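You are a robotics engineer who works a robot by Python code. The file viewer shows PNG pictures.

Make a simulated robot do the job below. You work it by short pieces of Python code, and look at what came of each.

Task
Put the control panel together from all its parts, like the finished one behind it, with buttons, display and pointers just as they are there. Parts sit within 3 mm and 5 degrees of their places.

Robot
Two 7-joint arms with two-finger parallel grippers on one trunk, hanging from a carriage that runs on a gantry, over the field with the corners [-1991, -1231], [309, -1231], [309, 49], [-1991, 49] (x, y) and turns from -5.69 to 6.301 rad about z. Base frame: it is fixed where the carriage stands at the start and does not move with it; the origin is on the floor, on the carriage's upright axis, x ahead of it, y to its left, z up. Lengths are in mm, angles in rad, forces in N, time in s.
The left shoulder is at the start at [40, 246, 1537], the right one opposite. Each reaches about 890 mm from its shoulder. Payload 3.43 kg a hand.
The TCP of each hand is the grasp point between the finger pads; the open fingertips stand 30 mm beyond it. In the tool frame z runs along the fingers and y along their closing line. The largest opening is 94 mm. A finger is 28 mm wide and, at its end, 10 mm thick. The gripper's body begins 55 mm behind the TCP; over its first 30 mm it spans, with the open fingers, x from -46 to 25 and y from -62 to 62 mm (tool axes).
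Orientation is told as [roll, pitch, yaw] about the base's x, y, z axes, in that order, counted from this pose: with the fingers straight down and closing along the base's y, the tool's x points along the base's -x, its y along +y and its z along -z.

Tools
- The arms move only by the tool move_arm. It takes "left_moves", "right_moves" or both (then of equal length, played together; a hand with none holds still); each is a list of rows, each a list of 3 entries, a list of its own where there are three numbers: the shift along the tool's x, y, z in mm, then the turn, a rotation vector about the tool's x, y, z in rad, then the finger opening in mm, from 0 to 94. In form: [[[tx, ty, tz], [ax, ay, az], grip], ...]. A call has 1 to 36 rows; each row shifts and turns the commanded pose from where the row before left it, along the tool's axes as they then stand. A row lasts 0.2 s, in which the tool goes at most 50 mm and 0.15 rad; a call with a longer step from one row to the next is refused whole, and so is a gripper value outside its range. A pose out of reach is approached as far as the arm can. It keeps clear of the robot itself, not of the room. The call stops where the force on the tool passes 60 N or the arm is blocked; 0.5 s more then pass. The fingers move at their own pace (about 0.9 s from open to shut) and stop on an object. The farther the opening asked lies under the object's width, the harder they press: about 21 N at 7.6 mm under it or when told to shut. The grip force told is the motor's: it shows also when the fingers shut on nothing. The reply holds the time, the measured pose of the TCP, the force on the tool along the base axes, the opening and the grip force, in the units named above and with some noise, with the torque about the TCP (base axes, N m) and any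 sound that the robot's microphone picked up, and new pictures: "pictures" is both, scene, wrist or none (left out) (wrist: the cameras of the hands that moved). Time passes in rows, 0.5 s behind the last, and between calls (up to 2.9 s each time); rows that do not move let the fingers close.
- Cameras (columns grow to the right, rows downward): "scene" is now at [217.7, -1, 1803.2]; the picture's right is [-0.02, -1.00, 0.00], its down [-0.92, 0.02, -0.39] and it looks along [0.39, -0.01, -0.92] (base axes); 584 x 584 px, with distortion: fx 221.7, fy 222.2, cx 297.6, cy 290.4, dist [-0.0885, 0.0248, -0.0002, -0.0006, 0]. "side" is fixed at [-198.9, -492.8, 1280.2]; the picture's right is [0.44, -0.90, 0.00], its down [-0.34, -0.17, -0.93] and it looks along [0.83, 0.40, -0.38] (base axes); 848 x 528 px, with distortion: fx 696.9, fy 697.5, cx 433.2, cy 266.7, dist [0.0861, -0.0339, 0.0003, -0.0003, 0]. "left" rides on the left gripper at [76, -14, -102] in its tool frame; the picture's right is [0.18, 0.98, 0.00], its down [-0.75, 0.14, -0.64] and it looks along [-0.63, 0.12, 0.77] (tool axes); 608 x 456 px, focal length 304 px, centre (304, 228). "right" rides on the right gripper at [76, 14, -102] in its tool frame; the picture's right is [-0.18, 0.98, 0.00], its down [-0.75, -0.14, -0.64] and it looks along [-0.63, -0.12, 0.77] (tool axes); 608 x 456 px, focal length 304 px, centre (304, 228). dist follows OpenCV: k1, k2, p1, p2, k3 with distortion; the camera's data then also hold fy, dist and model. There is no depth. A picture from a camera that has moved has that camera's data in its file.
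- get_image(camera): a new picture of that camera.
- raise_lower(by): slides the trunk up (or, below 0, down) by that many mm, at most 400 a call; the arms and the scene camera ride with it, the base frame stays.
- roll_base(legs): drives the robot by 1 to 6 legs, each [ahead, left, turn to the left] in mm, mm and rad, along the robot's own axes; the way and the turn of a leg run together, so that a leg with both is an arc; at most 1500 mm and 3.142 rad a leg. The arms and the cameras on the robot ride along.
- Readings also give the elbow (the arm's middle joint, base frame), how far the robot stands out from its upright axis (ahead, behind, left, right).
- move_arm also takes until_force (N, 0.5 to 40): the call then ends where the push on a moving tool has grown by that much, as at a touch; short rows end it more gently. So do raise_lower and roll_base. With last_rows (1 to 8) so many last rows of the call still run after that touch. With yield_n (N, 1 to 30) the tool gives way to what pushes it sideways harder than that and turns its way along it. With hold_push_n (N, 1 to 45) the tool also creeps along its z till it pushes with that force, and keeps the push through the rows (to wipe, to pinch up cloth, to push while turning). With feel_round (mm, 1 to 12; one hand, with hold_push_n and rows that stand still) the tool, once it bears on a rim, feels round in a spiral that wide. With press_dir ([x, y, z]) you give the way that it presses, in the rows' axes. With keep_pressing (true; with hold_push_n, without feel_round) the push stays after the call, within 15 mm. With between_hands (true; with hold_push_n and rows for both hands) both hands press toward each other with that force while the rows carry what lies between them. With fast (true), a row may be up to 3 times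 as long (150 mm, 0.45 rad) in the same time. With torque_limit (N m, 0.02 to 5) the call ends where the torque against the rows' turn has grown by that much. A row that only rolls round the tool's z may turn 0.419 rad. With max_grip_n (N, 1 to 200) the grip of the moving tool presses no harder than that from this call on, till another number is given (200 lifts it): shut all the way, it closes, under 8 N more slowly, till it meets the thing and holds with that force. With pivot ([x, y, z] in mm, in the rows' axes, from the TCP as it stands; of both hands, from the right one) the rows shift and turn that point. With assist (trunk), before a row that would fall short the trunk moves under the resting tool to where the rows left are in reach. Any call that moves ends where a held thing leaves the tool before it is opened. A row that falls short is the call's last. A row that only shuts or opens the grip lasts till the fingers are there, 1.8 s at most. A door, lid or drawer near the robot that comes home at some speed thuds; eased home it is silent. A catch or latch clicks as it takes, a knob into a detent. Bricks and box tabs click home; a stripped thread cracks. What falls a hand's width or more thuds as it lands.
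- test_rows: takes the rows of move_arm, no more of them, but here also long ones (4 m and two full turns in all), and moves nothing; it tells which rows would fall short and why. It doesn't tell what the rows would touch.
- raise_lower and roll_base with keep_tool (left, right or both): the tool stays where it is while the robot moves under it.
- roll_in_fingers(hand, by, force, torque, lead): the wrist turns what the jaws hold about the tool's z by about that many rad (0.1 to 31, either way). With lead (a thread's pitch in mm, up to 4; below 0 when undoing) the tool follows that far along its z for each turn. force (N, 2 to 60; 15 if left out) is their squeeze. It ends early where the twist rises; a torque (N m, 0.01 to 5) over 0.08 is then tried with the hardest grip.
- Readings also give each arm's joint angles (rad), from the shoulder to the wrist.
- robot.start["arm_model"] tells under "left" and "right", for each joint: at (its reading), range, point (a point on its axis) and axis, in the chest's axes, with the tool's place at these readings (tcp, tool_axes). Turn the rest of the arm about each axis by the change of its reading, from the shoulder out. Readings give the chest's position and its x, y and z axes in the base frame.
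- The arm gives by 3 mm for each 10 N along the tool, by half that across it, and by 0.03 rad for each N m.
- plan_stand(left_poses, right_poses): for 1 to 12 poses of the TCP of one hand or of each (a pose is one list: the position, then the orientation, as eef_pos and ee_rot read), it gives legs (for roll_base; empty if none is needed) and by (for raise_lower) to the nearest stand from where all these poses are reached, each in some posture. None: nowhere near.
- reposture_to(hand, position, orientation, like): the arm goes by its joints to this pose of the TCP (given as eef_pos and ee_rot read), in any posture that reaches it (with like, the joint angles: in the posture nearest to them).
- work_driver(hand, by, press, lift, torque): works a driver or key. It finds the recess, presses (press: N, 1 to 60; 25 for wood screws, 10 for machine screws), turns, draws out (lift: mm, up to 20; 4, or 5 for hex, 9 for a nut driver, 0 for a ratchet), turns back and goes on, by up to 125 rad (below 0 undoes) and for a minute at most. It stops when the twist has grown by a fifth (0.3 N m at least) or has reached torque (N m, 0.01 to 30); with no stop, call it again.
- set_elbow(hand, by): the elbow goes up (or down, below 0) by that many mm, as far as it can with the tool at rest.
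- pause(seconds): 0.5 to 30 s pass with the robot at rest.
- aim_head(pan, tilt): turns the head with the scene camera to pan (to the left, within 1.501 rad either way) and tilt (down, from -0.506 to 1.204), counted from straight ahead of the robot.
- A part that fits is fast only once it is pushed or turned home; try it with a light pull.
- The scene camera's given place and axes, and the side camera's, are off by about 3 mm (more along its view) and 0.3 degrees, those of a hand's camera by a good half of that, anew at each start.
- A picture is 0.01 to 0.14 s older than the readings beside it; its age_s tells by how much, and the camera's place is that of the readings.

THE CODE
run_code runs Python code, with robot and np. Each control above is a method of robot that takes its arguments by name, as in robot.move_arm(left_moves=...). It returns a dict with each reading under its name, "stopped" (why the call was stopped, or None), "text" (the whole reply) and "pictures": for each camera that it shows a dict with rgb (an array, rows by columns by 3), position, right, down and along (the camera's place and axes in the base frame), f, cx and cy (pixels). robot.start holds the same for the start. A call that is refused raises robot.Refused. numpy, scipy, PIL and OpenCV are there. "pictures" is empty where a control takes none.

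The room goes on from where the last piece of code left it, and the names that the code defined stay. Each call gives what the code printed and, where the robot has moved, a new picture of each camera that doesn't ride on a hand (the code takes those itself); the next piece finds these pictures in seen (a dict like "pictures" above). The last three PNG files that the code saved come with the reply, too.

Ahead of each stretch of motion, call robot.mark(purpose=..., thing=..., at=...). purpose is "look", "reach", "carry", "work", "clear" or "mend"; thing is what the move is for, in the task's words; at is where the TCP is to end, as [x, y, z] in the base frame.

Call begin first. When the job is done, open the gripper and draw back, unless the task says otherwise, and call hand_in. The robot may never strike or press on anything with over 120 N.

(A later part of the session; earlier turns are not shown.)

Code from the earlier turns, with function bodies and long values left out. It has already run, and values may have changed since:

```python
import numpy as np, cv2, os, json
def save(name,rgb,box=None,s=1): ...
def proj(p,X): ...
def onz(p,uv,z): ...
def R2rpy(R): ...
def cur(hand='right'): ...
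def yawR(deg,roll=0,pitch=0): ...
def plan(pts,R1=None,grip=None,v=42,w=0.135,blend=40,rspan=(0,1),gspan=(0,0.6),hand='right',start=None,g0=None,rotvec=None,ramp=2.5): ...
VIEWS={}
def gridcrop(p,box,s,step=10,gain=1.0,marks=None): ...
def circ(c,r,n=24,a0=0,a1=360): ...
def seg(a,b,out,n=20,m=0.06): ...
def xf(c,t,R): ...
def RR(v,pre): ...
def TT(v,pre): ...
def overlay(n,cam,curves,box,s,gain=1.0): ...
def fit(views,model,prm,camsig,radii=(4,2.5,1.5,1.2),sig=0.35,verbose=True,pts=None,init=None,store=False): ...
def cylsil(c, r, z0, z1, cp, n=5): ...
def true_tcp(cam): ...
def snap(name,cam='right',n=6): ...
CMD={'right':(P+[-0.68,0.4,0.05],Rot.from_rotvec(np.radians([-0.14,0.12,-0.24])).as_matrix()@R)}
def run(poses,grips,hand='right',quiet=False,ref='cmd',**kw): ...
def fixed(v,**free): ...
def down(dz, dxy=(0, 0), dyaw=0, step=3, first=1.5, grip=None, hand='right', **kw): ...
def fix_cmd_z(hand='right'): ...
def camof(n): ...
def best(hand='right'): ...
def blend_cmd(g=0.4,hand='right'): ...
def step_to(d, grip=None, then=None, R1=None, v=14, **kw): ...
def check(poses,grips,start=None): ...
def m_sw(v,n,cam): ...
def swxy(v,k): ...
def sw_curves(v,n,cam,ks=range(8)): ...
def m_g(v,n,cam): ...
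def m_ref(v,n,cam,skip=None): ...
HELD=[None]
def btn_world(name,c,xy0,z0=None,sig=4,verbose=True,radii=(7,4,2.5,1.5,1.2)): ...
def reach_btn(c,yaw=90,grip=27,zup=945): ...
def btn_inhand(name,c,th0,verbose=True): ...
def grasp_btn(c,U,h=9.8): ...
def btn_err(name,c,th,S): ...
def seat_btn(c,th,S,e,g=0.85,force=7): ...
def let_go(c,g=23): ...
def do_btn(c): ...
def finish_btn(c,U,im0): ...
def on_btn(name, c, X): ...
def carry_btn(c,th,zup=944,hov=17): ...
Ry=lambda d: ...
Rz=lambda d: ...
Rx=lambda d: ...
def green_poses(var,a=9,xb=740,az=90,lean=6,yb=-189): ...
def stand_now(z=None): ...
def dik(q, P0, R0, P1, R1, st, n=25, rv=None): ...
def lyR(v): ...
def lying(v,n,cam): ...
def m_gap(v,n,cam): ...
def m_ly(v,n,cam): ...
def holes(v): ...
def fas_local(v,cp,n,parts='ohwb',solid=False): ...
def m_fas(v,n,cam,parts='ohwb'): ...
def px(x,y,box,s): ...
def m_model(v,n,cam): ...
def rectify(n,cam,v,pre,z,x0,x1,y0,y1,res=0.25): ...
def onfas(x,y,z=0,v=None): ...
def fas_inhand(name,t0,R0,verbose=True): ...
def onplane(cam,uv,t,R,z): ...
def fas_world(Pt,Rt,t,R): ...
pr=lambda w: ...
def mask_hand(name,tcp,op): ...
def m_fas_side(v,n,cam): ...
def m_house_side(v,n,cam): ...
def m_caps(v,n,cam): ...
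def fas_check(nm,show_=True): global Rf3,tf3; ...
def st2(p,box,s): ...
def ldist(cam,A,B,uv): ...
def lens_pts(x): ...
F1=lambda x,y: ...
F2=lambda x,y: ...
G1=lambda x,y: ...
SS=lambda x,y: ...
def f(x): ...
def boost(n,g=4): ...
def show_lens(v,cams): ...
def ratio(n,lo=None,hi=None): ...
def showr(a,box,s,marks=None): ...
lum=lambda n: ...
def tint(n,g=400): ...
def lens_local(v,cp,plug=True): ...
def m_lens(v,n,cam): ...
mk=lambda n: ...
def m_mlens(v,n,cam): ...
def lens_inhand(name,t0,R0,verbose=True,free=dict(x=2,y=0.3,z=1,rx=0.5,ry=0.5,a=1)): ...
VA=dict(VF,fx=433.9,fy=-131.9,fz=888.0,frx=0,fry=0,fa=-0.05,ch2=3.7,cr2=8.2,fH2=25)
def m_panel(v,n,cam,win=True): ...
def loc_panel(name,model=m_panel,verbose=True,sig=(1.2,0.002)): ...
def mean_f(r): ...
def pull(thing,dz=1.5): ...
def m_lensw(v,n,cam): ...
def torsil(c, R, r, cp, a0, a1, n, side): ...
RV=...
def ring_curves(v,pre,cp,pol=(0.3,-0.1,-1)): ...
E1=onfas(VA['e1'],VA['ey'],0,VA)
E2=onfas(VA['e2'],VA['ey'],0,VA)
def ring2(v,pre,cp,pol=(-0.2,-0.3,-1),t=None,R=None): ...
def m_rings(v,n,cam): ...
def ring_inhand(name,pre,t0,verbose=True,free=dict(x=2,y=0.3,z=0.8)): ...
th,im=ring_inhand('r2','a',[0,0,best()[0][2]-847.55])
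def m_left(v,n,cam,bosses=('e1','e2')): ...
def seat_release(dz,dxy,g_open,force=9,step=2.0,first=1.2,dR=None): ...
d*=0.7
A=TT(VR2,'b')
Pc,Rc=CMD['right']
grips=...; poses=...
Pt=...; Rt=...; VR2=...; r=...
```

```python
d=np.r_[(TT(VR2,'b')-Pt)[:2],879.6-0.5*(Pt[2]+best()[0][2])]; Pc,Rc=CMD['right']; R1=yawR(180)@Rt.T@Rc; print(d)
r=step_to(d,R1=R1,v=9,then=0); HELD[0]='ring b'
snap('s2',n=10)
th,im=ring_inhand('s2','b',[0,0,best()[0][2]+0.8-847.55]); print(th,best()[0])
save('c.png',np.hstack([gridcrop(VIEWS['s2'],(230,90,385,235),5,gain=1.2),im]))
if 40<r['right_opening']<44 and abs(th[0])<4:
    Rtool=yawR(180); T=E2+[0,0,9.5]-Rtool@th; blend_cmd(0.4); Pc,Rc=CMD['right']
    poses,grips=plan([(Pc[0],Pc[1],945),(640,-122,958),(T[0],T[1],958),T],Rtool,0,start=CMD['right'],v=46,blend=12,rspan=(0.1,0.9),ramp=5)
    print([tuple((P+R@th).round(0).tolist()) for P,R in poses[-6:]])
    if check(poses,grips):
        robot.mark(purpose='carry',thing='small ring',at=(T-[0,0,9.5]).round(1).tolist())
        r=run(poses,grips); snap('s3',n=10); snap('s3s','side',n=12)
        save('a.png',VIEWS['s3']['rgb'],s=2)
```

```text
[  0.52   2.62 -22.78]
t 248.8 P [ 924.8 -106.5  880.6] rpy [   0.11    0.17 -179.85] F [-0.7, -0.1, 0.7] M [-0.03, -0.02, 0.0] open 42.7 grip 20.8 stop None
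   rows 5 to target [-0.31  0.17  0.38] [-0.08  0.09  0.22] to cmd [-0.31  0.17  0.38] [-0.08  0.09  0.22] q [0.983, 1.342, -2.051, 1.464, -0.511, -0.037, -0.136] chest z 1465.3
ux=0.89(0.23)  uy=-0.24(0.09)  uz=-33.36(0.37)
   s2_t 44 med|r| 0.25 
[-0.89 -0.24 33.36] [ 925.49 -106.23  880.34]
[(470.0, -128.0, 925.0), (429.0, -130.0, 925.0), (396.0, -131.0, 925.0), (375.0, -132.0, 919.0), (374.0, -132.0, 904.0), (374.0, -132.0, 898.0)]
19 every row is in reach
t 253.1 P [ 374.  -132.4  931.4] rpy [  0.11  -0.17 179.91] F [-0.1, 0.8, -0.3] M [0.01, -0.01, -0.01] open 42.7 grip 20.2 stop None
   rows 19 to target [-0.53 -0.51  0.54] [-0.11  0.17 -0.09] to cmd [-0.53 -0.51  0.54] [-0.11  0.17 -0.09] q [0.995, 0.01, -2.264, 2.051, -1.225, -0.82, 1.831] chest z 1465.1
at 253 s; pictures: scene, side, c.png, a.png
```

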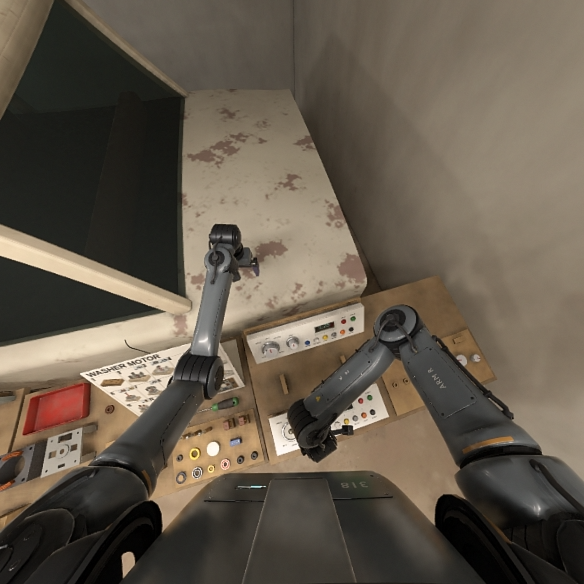

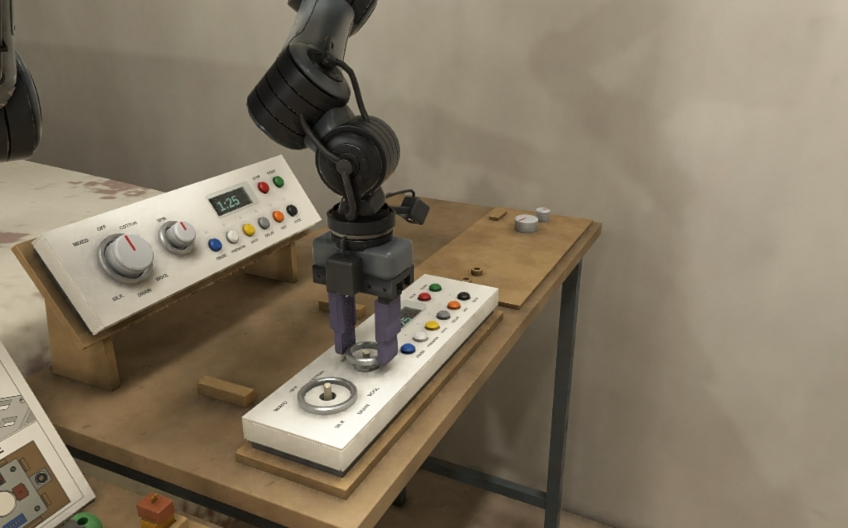

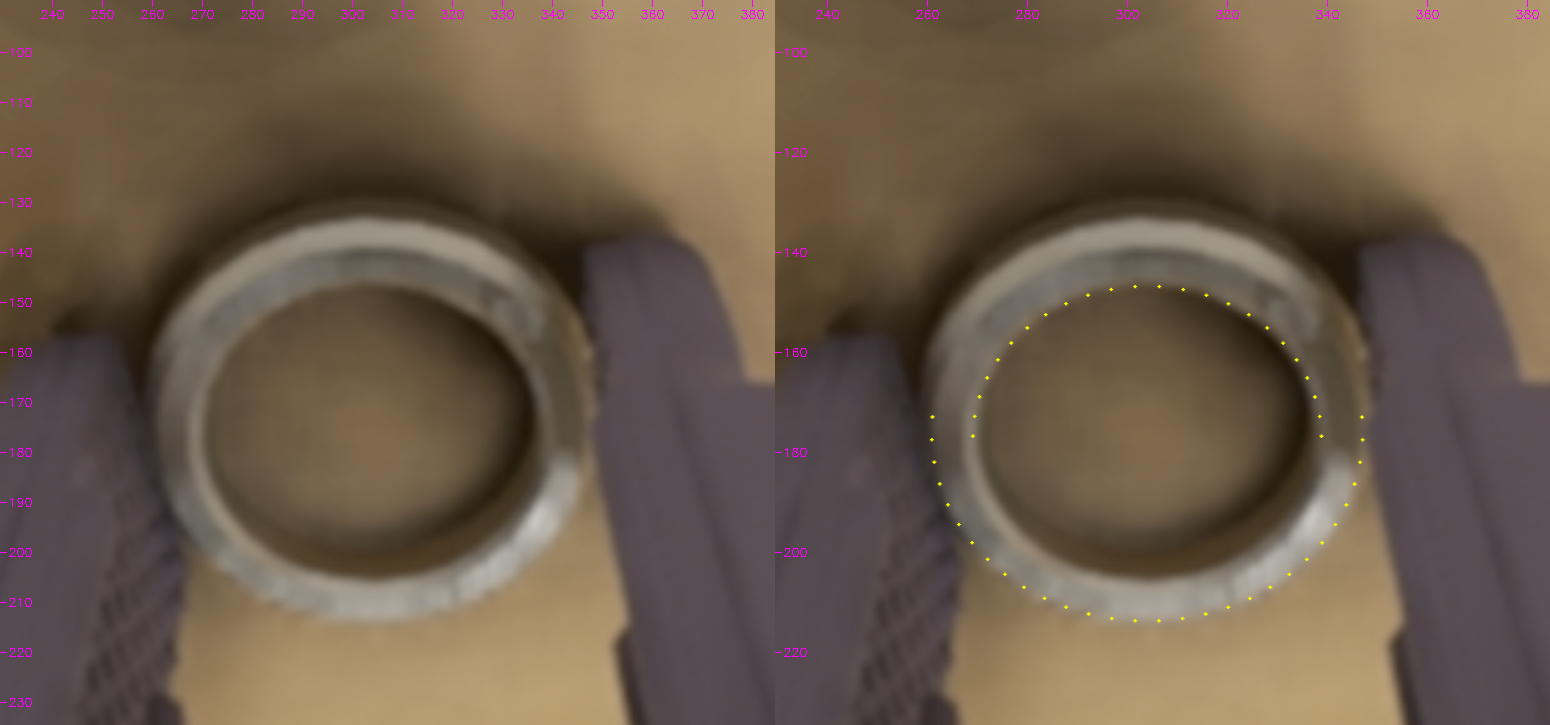

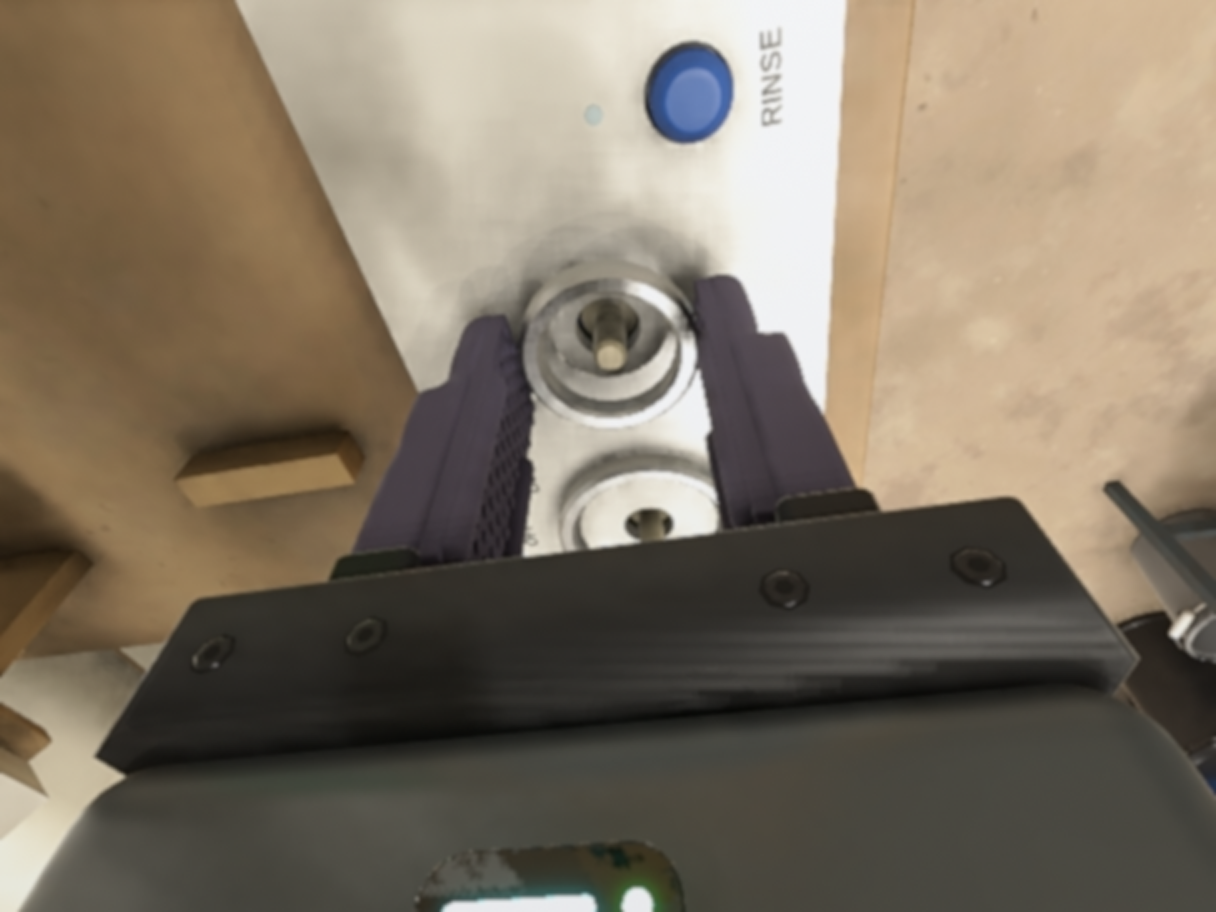

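```python
Pt,Rt=loc_panel('s3',m_left); e=Pt+Rt@th-E2; print(e,np.degrees(R2rpy(Rt)),best()[0]+Rt@th-E2)
V=dict(VR2,uro=VR2['bro'],uri=VR2['bri']); X=Pt+Rt@th; V.update(ux=X[0],uy=X[1],uz=X[2])
cam=camof('s3'); im=overlay('s3',cam,m_left(VA,'s3',cam)+ring2(V,'u',cam['position']),(240,10,385,280),4,0.8)
if np.abs(e[:2]).max()<3:
    r=seat_release(e[2]+3.8,-0.85*e[:2],50); HELD[0]=None
    snap('s4',n=10); snap('s4s','side',n=12); Pt,Rt=loc_panel('s4',m_left); print(Pt+Rt@th-E2)
    save('a.png',np.hstack([im,gridcrop(VIEWS['s4'],(240,10,385,280),4,gain=0.8)])); save('b.png',gridcrop(VIEWS['s4s'],(290,320,410,425),9,gain=0.7))
```

```text
s3 71 med|r| 0.15 [-0.48  0.55  1.19  0.45 -1.01  0.93]
[-0.99 -0.03 11.17] [  0.09  -0.11 179.96] [ 0.19  0.1  11.41]
t 255.9 P [ 376.4 -131.5  923. ] rpy [  0.11  -0.17 179.91] F [-0.3, 1.3, -0.8] M [0.0, 0.0, -0.02] open 49.8 grip 0.0 stop None
   >> a touch in row 8; it went on from row 9
   rows 9 to target [1.03 0.37 7.11] [-0.11  0.17 -0.09] to cmd [1.03 0.37 7.11] [-0.11  0.17 -0.09] q [0.984, 0.026, -2.276, 2.026, -1.182, -0.831, 1.777] chest z 1465.1

   s4 53 med|r| 0.12 [-0.34 -0.22 -0.25 -0.02  0.03  0.41]
[1.42 0.07 1.4 ]
at 256 s; pictures: scene, side, a.png, b.png
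```

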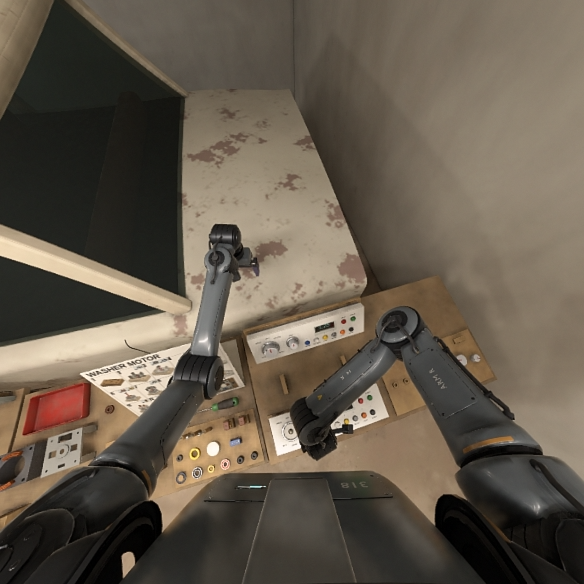

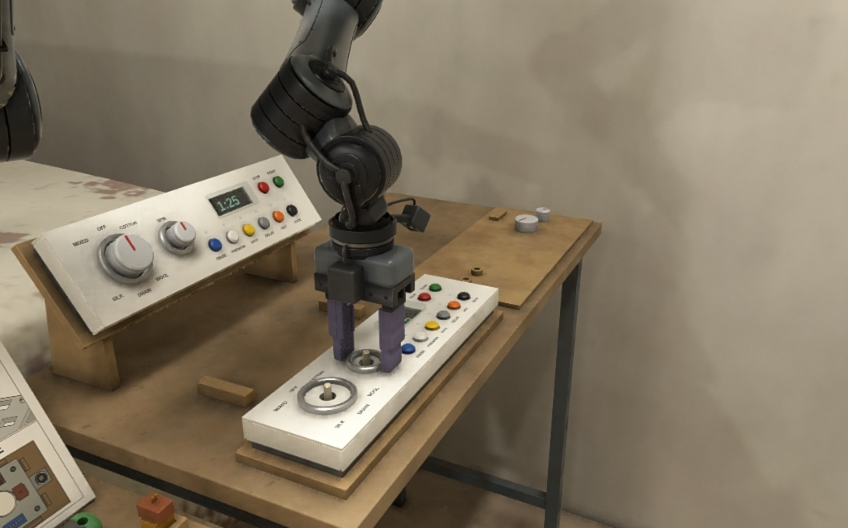

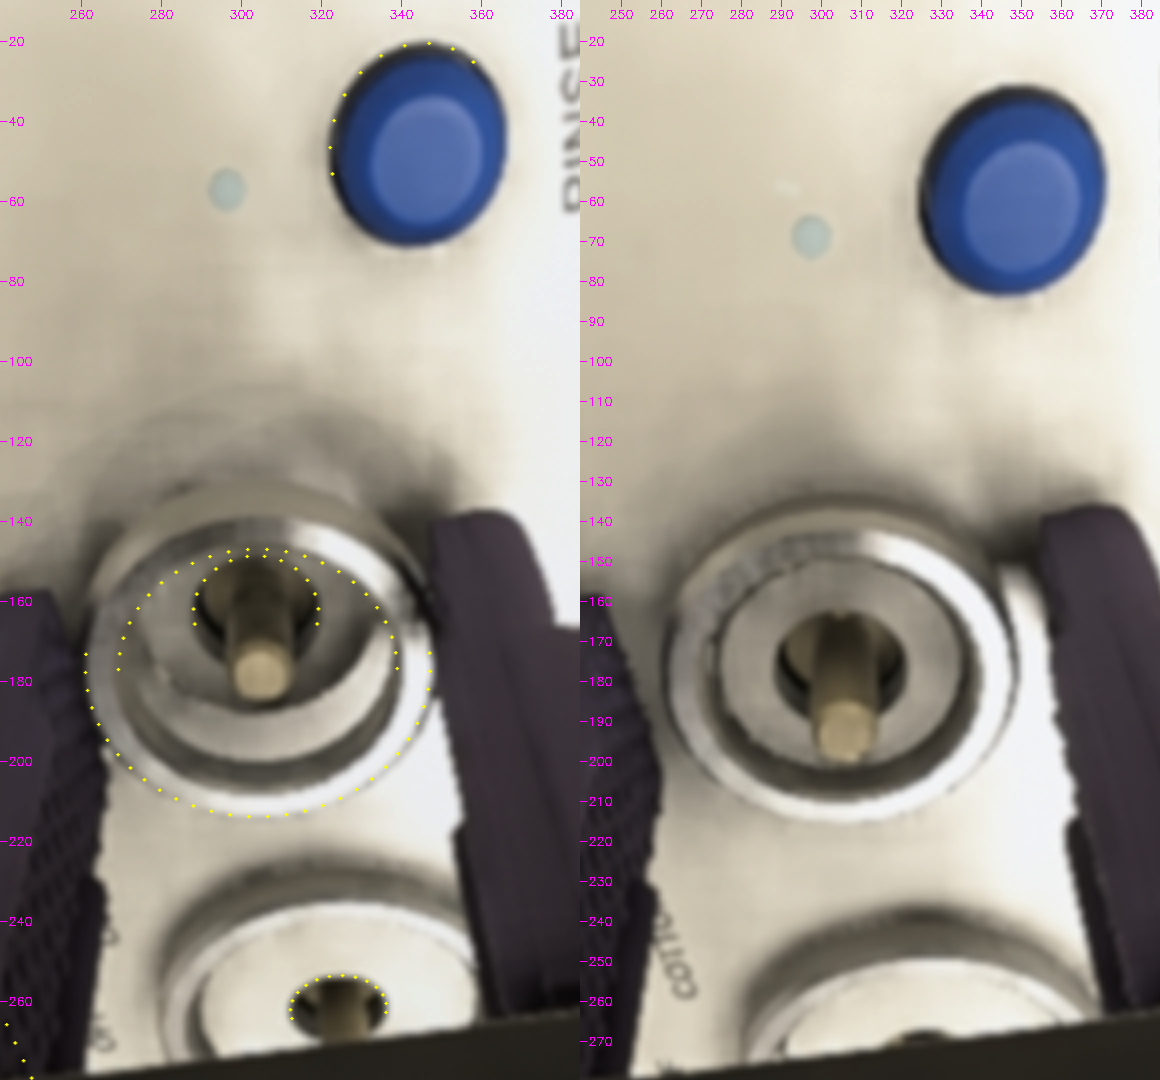

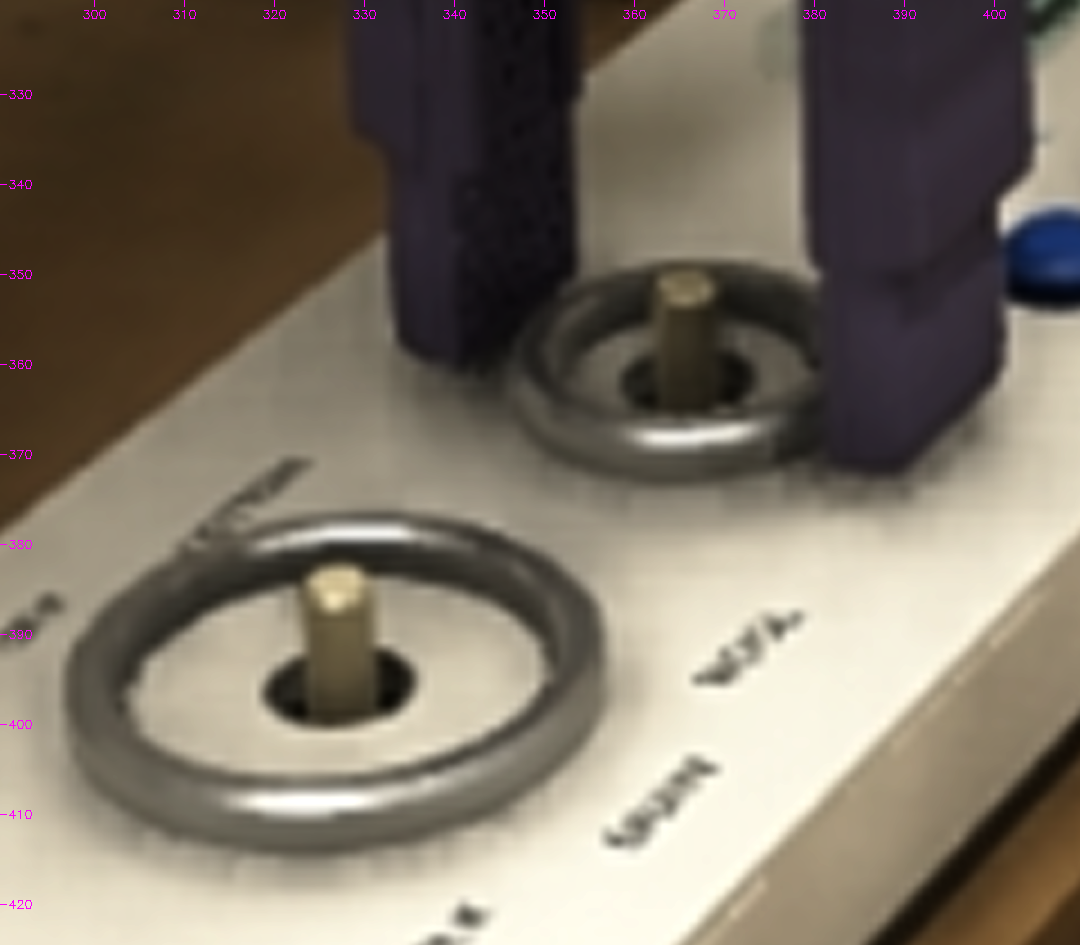

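```python
fix_cmd_z()
# ring seats
def m_ringseat(v,n,cam):
    o=[]
    for k in 'ab':
        t,R=TT(v,k),RR(v,k); c=R.T@(cam['position']-t); a=np.degrees(np.arctan2(c[1],c[0]))
        o+=[(xf(circ((0,0,v['zo']),v[k+'ro'],24,a+110,a+250),t,R),1),(xf(circ((0,0,0.3),v[k+'rb'],24,a-80,a+80),t,R),1)]
    return o
mask_hand('s4s',cur(),50)
V=dict(VR2,ax=E1[0],ay=E1[1],az=888,bx=E2[0],by=E2[1],bz=888,arb=29.8,brb=21.8)
v,_,_=fit(['s4s'],m_ringseat,fixed(V,az=2,bz=2,ay=1,by=1,ary=2,bry=2),{})
# knobs
VK=dict(ax=990.,ay=-110.,az=847.55,art=21.,arb=23.,aa=170.,bx=1055.,by=-123.,bz=847.55,brt=13.5,brb=15.,ba=-25.,kh=22.,ks=19.5)
def knob_curves(v,pre,cp,ptr=True,pol=(0,-0.3,-1),body=True):
    t,R=TT(v,pre),RR(v,pre); c=R.T@(cp-t); a=np.degrees(np.arctan2(c[1],c[0])); o=[]
    o.append((circ((0,0,v['kh']),v[pre+'rt'],16,a-65,a+65),-1))
    if body: o.append((circ((0,0,v['ks']),v[pre+'rb'],16,a+85,a+125),pol)); o.append((circ((0,0,v['ks']),v[pre+'rb'],16,a-125,a-85),pol))
    o.append((circ((0,0,v['kh']),v[pre+'rt'],12,a+150,a+210),pol))
    if ptr:
        L=v[pre+'rt']
        for sg in(-1,1): o.append((seg((3.5,sg*v.get('pw',1.5),v['kh']+0.2),(L-3,sg*v.get('pw',1.5),v['kh']+0.2),(0,sg,0),10),(0,1,1)))
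    return [(xf(k,t,R),p_) for k,p_ in o]
KV={'a':['k1','k3','s1','s2','blue1','orange1'],'b':['k1','k2','k3','f1','blue1','red1']}
ims=[]
for k in 'ab':
    row=[]
    for n in KV[k][:4]:
        cam=camof(n); q=proj(cam,TT(VK,k)+[0,0,15]); h=55
        row.append(overlay(n,cam,knob_curves(VK,k,cam['position']),(int(q[0])-h,int(q[1])-h,int(q[0])+h,int(q[1])+h),4,1.0))
    ims.append(np.hstack(row))
save('a.png',np.vstack(ims))
```

```text
ay=-131.56(0.22)  az=889.04(0.16)  by=-132.13(0.41)  bz=889.61(0.19)  ary=-0.19(0.37)  bry=-0.45(0.58)
   s4s 73 med|r| 0.13
at 256 s; pictures: a.png
```

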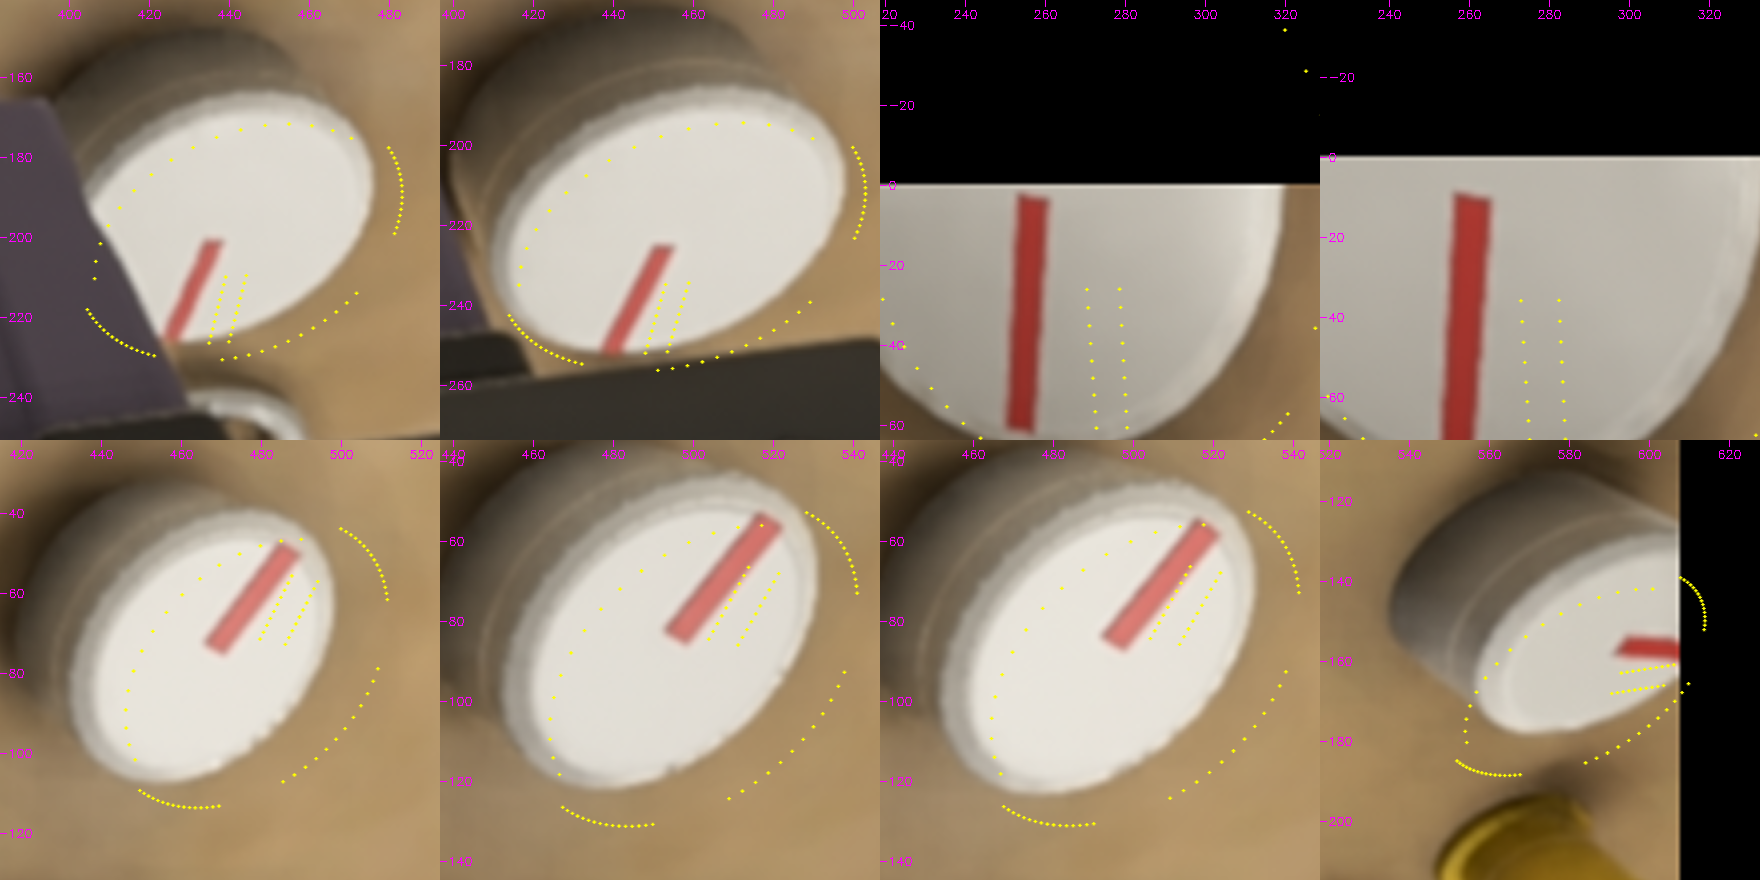

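```python
def pointer(n,cam,C,z,rad):
    # red pixels near the knob's top, put on the plane z: centre line of the pointer
    p=VIEWS[n]; xs=np.arange(-rad,rad,0.1); XX,YY=np.meshgrid(xs,xs)
    uv=proj(cam,np.stack([XX+C[0],YY+C[1],np.full_like(XX,z)],-1)).astype(np.float32)
    im=cv2.remap(p['rgb'],uv[...,0],uv[...,1],cv2.INTER_CUBIC).astype(float)
    w=im[...,0]-im[...,1]-0.9*np.clip(im[...,1]-im[...,2],0,None)-8; m=w>0.5*w.max(); 
    from scipy.ndimage import label
    lb,k=label(m); m=lb==np.argmax(np.bincount(lb[m]))
    P=np.c_[XX[m],YY[m]]; c=P.mean(0); u=np.linalg.svd(P-c,full_matrices=False)[2][0]; u*=np.sign(u@c); s=(P-c)@u
    # direction from the centre line without the two ends
    k=(s>s.min()+1.2)&(s<s.max()-1.2); q=(P-c)@np.array([-u[1],u[0]]); sl=np.polyfit(s[k],q[k],1)[0]
    return np.degrees(np.arctan2(u[1],u[0])+np.arctan(sl)),c+C[:2]+u*s.min(),c+C[:2]+u*s.max()
for k in 'ab':
    for n in KV[k]:
        try: print(k,n,*[np.round(x,1) for x in pointer(n,camof(n),TT(VK,k)+[3,3,0],869.5,26 if k=='a' else 18)])
        except Exception as e: print(k,n,e)
def m_knobs(v,n,cam): return sum([knob_curves(v,k,cam['position']) for k in 'ab' if n in KV[k]],[])
vs=sorted(set(KV['a']+KV['b']))
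V0=dict(VK,ax=995,ay=-106.5,aa=165,bx=1057.5,by=-119.5,ba=-37,brt=12.5,brb=14.5,art=20,arb=22,pw=1.4)
v,cams,ds=fit(vs,m_knobs,fixed(V0,ax=3,ay=3,bx=3,by=3,aa=5,ba=5,art=2,arb=2,brt=2,brb=2,kh=2,ks=2,pw=0.5),{n:(0.8,0.002) for n in vs},radii=(5,4,2.5,1.5,1.2)); VK=v
ims=[]
for k in 'ab':
    row=[]
    for n in ([KV[k][i] for i in(0,1,2,4)]):
        cam=cams[n]; q=proj(cam,TT(VK,k)+[0,0,15]); h=55
        row.append(overlay(n,cam,knob_curves(VK,k,cam['position']),(int(q[0])-h,int(q[1])-h,int(q[0])+h,int(q[1])+h),4,1.0))
    ims.append(np.hstack(row))
save('a.png',np.vstack(ims))
```

```text
a k1 159.9 [ 992.6 -106.1] [ 975.6 -100. ]
a k3 159.6 [ 992.2 -107.4] [ 974.5 -100.9]
a s1 159.8 [ 993.3 -104.8] [976.  -98.4]
a s2 159.9 [ 993.  -105.8] [975.5 -99.5]
a blue1 159.8 [ 994. -106.] [977.  -99.7]
a orange1 160.0 [ 994.  -105.1] [977.1 -99. ]
b k1 -40.5 [1059.3 -118.8] [1067.3 -125.6]
b k2 -40.8 [1060.1 -120.5] [1068.2 -127.4]
b k3 -40.4 [1059.5 -120.2] [1067.6 -127.1]
b f1 -41.7 [1059.9 -119.2] [1066. -125.]
b blue1 -39.3 [1062.1 -118.6] [1070.3 -125. ]
b red1 -41.2 [1058.9 -119.4] [1066.4 -125.8]
ax=994.10(0.32)  ay=-107.17(0.33)  art=21.62(0.10)  arb=21.98(0.14)  aa=159.20(0.30)  bx=1058.11(0.32)  by=-118.89(0.32)  brt=12.29(0.05)  brb=13.95(0.05)  ba=-37.20(0.43)  kh=21.48(0.42)  ks=19.56(0.44)  pw=1.47(0.03)
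   blue1 106 med|r| 0.16 [ 0.3   0.68 -0.97 -0.29  4.03 -0.56]
   f1 50 med|r| 0.08 [-0.46 -0.18  0.27 -0.54  0.3  -0.39]
   k1 116 med|r| 0.23 [ 0.65 -0.32  1.26 -0.6   0.81  0.51]
   k2 80 med|r| 0.19 [-0.49  1.17  0.27  0.65  0.51 -0.7 ]
   k3 131 med|r| 0.28 [ 0.07  0.97  0.38  0.3   0.1  -1.  ]
   orange1 62 med|r| 0.39 [-0.2   0.05 -0.6  -0.31  0.75  0.47]
   red1 67 med|r| 0.20 [ 0.48 -0.01 -0.27 -0.64 -0.22 -0.21]
   s1 51 med|r| 0.11 [-0.37 -1.61 -0.14 -1.31  0.26  0.25]
   s2 53 med|r| 0.14 [ 0.04 -0.74 -0.13 -0.38 -0.15  0.26]
at 256 s; pictures: a.png
```

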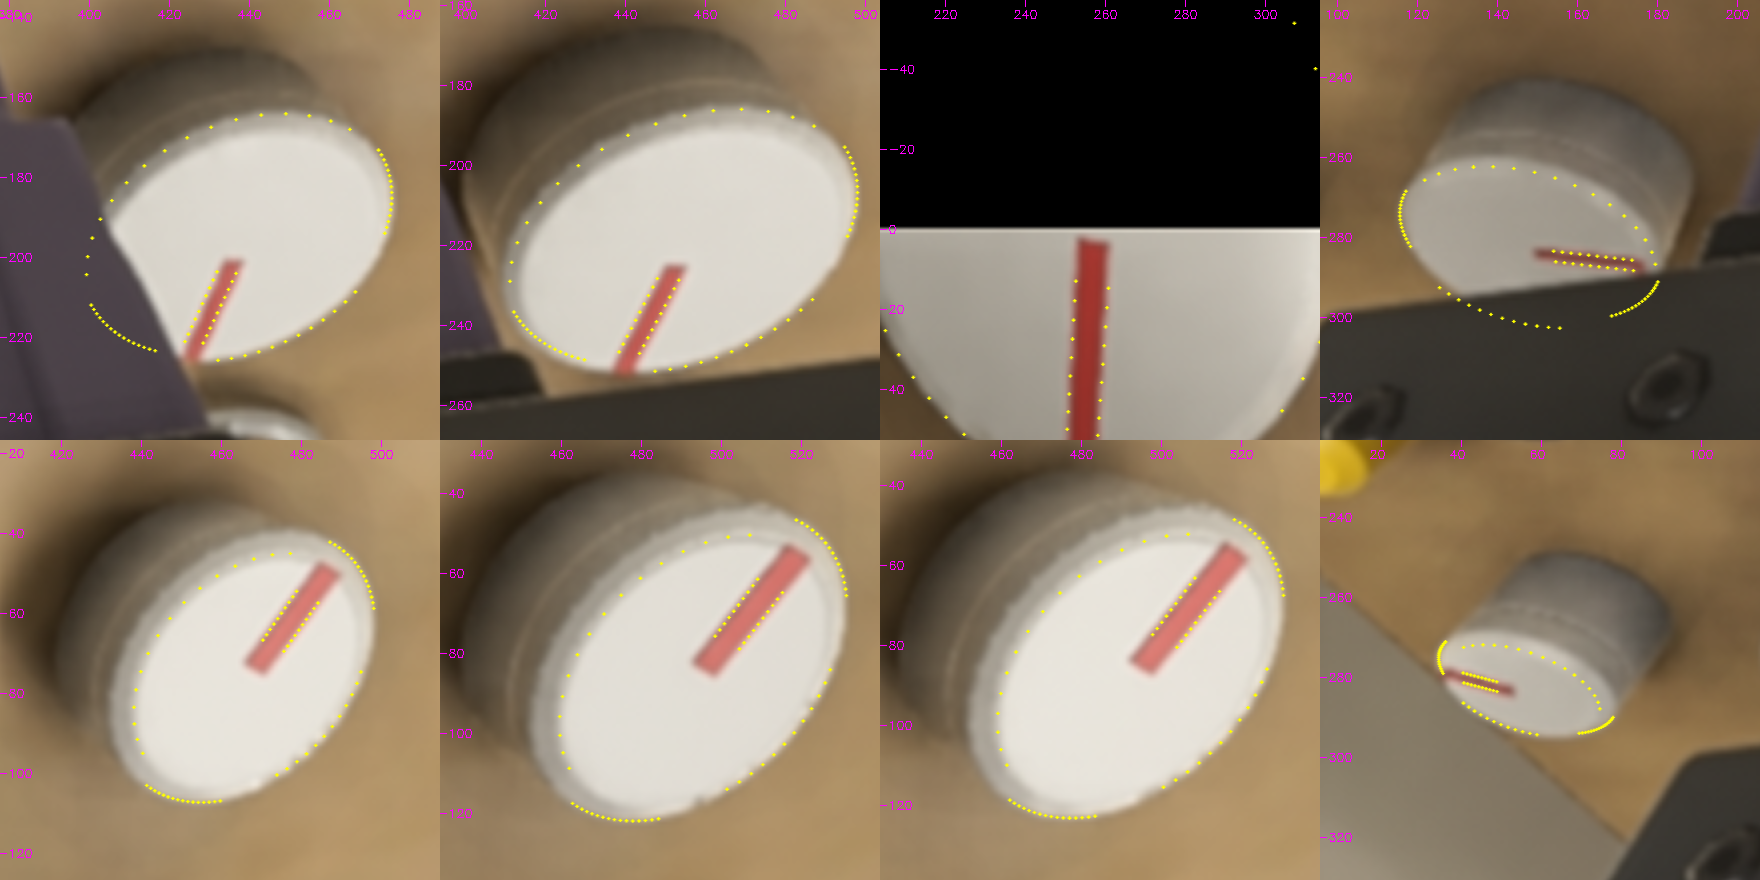

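```python
blend_cmd(0.5); Pc,Rc=CMD['right']; A=np.array([994.3,-106.8]); B=np.array([1058.1,-118.9])
def lerp(W,n=4):
    out=[]
    for (P0,y0),(P1,y1) in zip(W[:-1],W[1:]):
        k=max(1,int(np.linalg.norm(np.array(P1)-P0)/110))
        for i in range(1,k+1): out.append((np.array(P0)+(np.array(P1)-P0)*i/k,yawR(y0+(y1-y0)*i/k)))
    return out
for pa,pb in((180,180),(165,200),(150,220)):
    W=[(Pc,180),(Pc+[0,0,32],180),(np.r_[A,945],pa+69.8),(np.r_[A,885],pa+69.8),(np.r_[A,945],pa+69.8),(np.r_[E1[:2],965],pa),(np.r_[E1[:2],930],pa),(np.r_[E1[:2],965],pa),(np.r_[B,945],pb-130.6),(np.r_[B,885],pb-130.6),(np.r_[B,945],pb-130.6),(np.r_[E2[:2],965],pb),(np.r_[E2[:2],930],pb)]
    L=lerp(W); print(pa,pb,end=' ')
    try: check(L[:17],[22]*17); check(L,[22]*len(L))
    except Exception as e: print(e)
```

```text
180 180 17 every row is in reach
31 every row is in reach
165 200 17 every row is in reach
31 every row is in reach
150 220 17 every row is in reach
31 every row is in reach
at 256 s; pictures: scene, side
```

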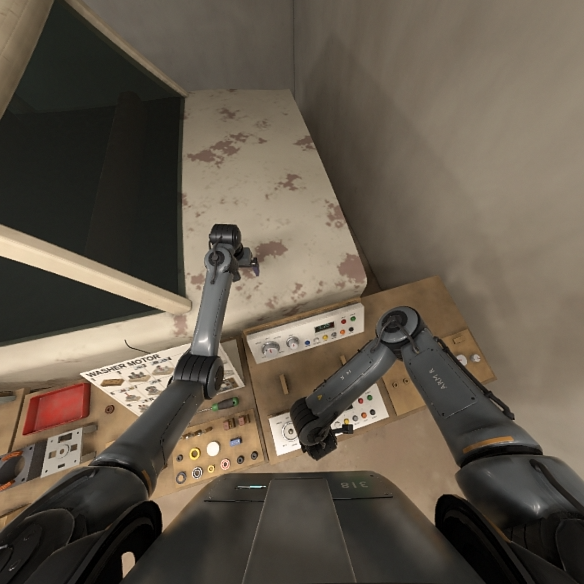

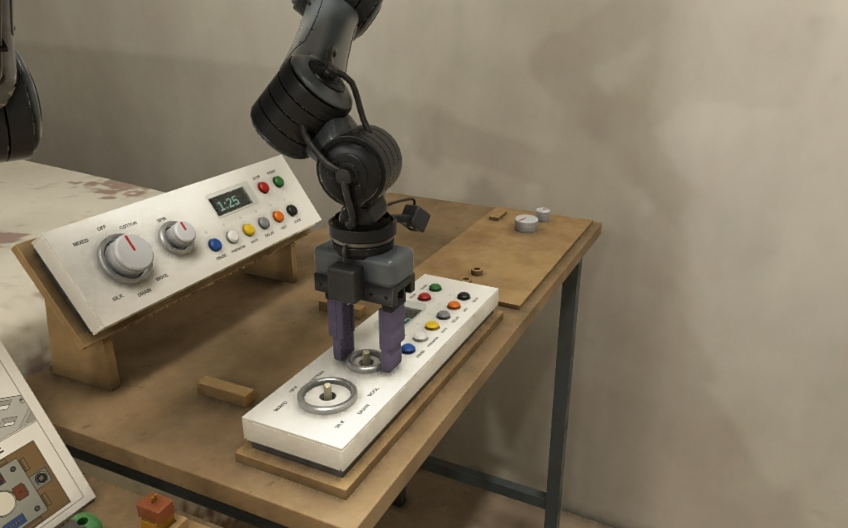

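```python
def m_shaft(v,n,cam):
    o=[]
    for k,vw in(('a',('r3','r4','r5')),('b',('s3','s4'))):
        if n in vw or n.endswith('s'):
            c=TT(v,k); cp=cam['position']-c; a=np.degrees(np.arctan2(cp[1],cp[0]))
            o+=[(circ(c,v['sr'],14,a+100,a+260),(-0.6,0,1) if not n.endswith('s') else 1),(cylsil(c,v['sr'],c[2]-9,c[2]-1.5,cam['position'],6),(0,0.3,1))]
    return o
vs=['r3','r4','r5','s3','s4','k1s','r1s']
v,cams,_=fit(vs,m_shaft,fixed(dict(ax=E1[0],ay=E1[1],az=904.5,bx=E2[0],by=E2[1],bz=904.5,sr=4.),ax=1,ay=1,az=1.5,bx=1,by=1,bz=1.5,sr=0.3),{'k1s':(0.7,0.0005),'r1s':(0.7,0.0005)},radii=(3,2,1.5,1.2)); VSH=v
print(TT(v,'a')-E1,TT(v,'b')-E2)
ims=[]
for n,k in(('r3','a'),('r4','a'),('s3','b'),('s4','b')):
    q=proj(cams[n],TT(v,k)); ims.append(overlay(n,cams[n],m_shaft(v,n,cams[n]),(int(q[0])-22,int(q[1])-38,int(q[0])+22,int(q[1])+16),10,0.9))
save('a.png',np.hstack(ims))
```

```text
ax=298.19(0.28)  ay=-132.89(0.09)  az=902.04(0.45)  bx=373.98(0.33)  by=-132.26(0.13)  bz=900.80(0.47)  sr=5.30(0.07)
   r3 20 med|r| 0.39 
   r4 20 med|r| 0.48 
   r5 19 med|r| 0.47 
   s3 7 med|r| 0.70 
   s4 14 med|r| 0.92 
   k1s 46 med|r| 0.44 [ 0.3   1.21  1.51  0.52 -0.45  0.27]
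   r1s 52 med|r| 0.73 [ 0.13 -0.31  0.   -0.06 -0.05 -0.11]
[-0.36 -1.3  14.04] [ 0.34 -0.61 12.8 ]
at 256 s; pictures: a.png
```

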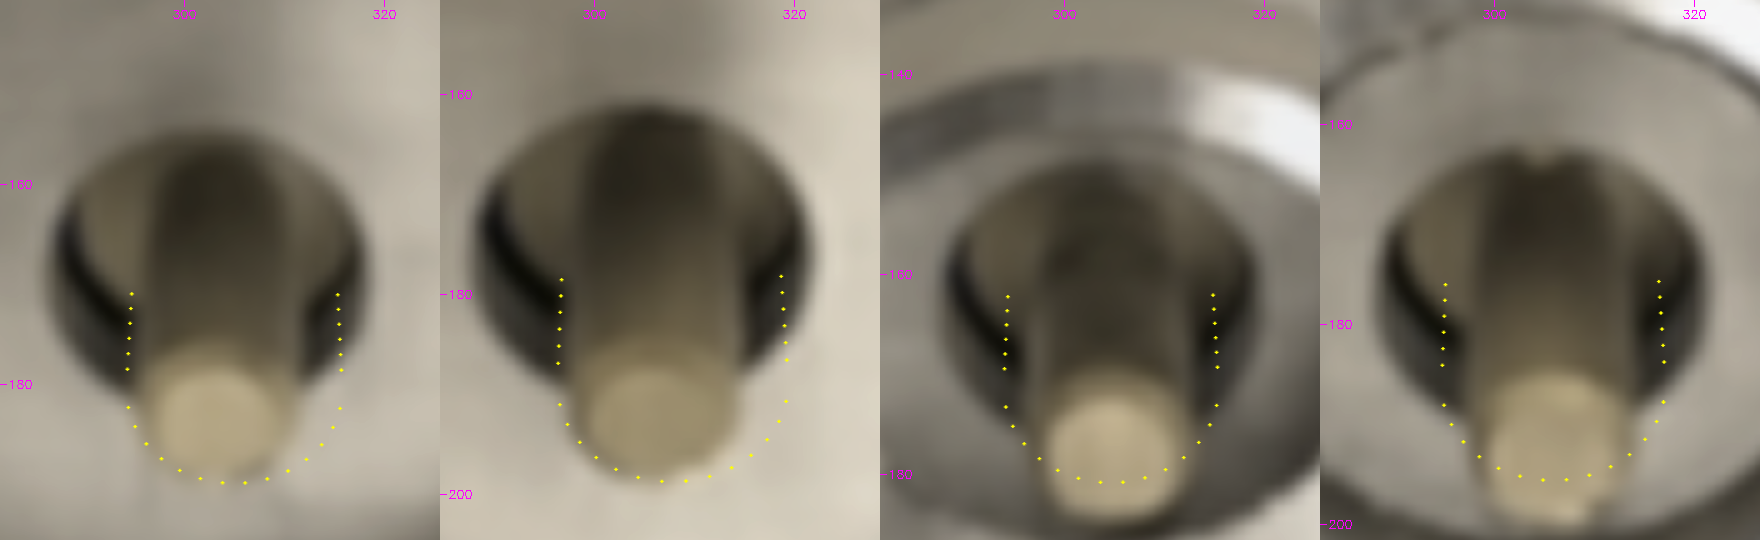

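```python
picks={('r3','a'):(211,424),('r4','a'):(211,423),('s3','b'):(230,460),('s4','b'):(231,465)}
for (n,k),(x,y) in picks.items():
    q=proj(cams[n],TT(v,k)); uv=px(x,y,(int(q[0])-22,int(q[1])-38),10)
    print(n,[(np.array(onz(camof(n),uv,z))-(E1 if k=='a' else E2)).round(2) for z in(904.,905.,906.)])
cam=camof('s4s'); print((np.array(onz(cam,px(337,586,(290,320),9),905.))-E1).round(1),(np.array(onz(cam,px(687,288,(290,320),9),905.))-E2).round(1))
print((np.array(onz(cam,px(339,686,(290,320),9),891.3))-E1).round(1),(np.array(onz(cam,px(687,382,(290,320),9),891.3))-E2).round(1))
```

```text
r3 [array([-0.81, -0.09, 16.  ]), array([-0.2 , -0.22, 17.  ]), array([ 0.4 , -0.34, 18.  ])]
r4 [array([-0.92, -0.2 , 16.  ]), array([-0.28, -0.32, 17.  ]), array([ 0.37, -0.43, 18.  ])]
s3 [array([-1.72, -0.18, 16.  ]), array([-1.13, -0.29, 17.  ]), array([-0.55, -0.4 , 18.  ])]
s4 [array([-1.9 , -0.08, 16.  ]), array([-1.25, -0.19, 17.  ]), array([-0.59, -0.3 , 18.  ])]
[-0.4 -0.9 17. ] [-0.7 -1.4 17. ]
[0.3 0.1 3.3] [ 0.  -0.5  3.3]
at 256 s; pictures: none, as the robot has not moved
```

```python
S1=E1+[-0.2,-0.3,0]; S2=E2+[-0.8,-0.3,0]
Pc,Rc=CMD['right']
poses,grips=plan([(Pc[0],Pc[1],957),(680,-120,955),(A[0],A[1],945),(A[0],A[1],912)],yawR(249.8),54,start=CMD['right'],v=47,blend=16,gspan=(0.1,1),rspan=(0.08,0.92),ramp=3.5)
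print([tuple(P.round(0).tolist()) for P,R in poses[:4]])
if check(poses,grips):
    robot.mark(purpose='reach',thing='large knob',at=[A[0],A[1],886])
    r=run(poses,grips); snap('t1',n=10); snap('t1s','side',n=12); snap('t1c','scene',n=8)
    cam=camof('t1'); V=dict(VK,ax=A[0],ay=A[1],aa=159.8)
    save('a.png',np.hstack([gridcrop(VIEWS['t1'],(240,80,375,230),6,gain=1.0),overlay('t1',cam,knob_curves(V,'a',cam['position']),(240,80,375,230),6,1.0)])); save('b.png',VIEWS['t1']['rgb'],s=2)
```

```text
[(376.0, -131.0, 932.0), (380.0, -131.0, 953.0), (414.0, -130.0, 957.0), (459.0, -128.0, 956.0)]
18 every row is in reach
t 260.0 P [ 994.6 -106.   910.9] rpy [   0.17    0.   -110.01] F [-0.2, 0.0, 1.2] M [0.0, 0.01, -0.02] open 53.6 grip 0.0 stop None
   rows 18 to target [ 0.3  0.8 -1.1] [-0.06 -0.16  0.19] to cmd [ 0.3  0.8 -1.1] [-0.06 -0.16  0.19] q [1.157, 1.368, -2.159, 1.318, -0.581, 0.129, -1.445] chest z 1462.1
at 260 s; pictures: scene, side, a.png, b.png
```

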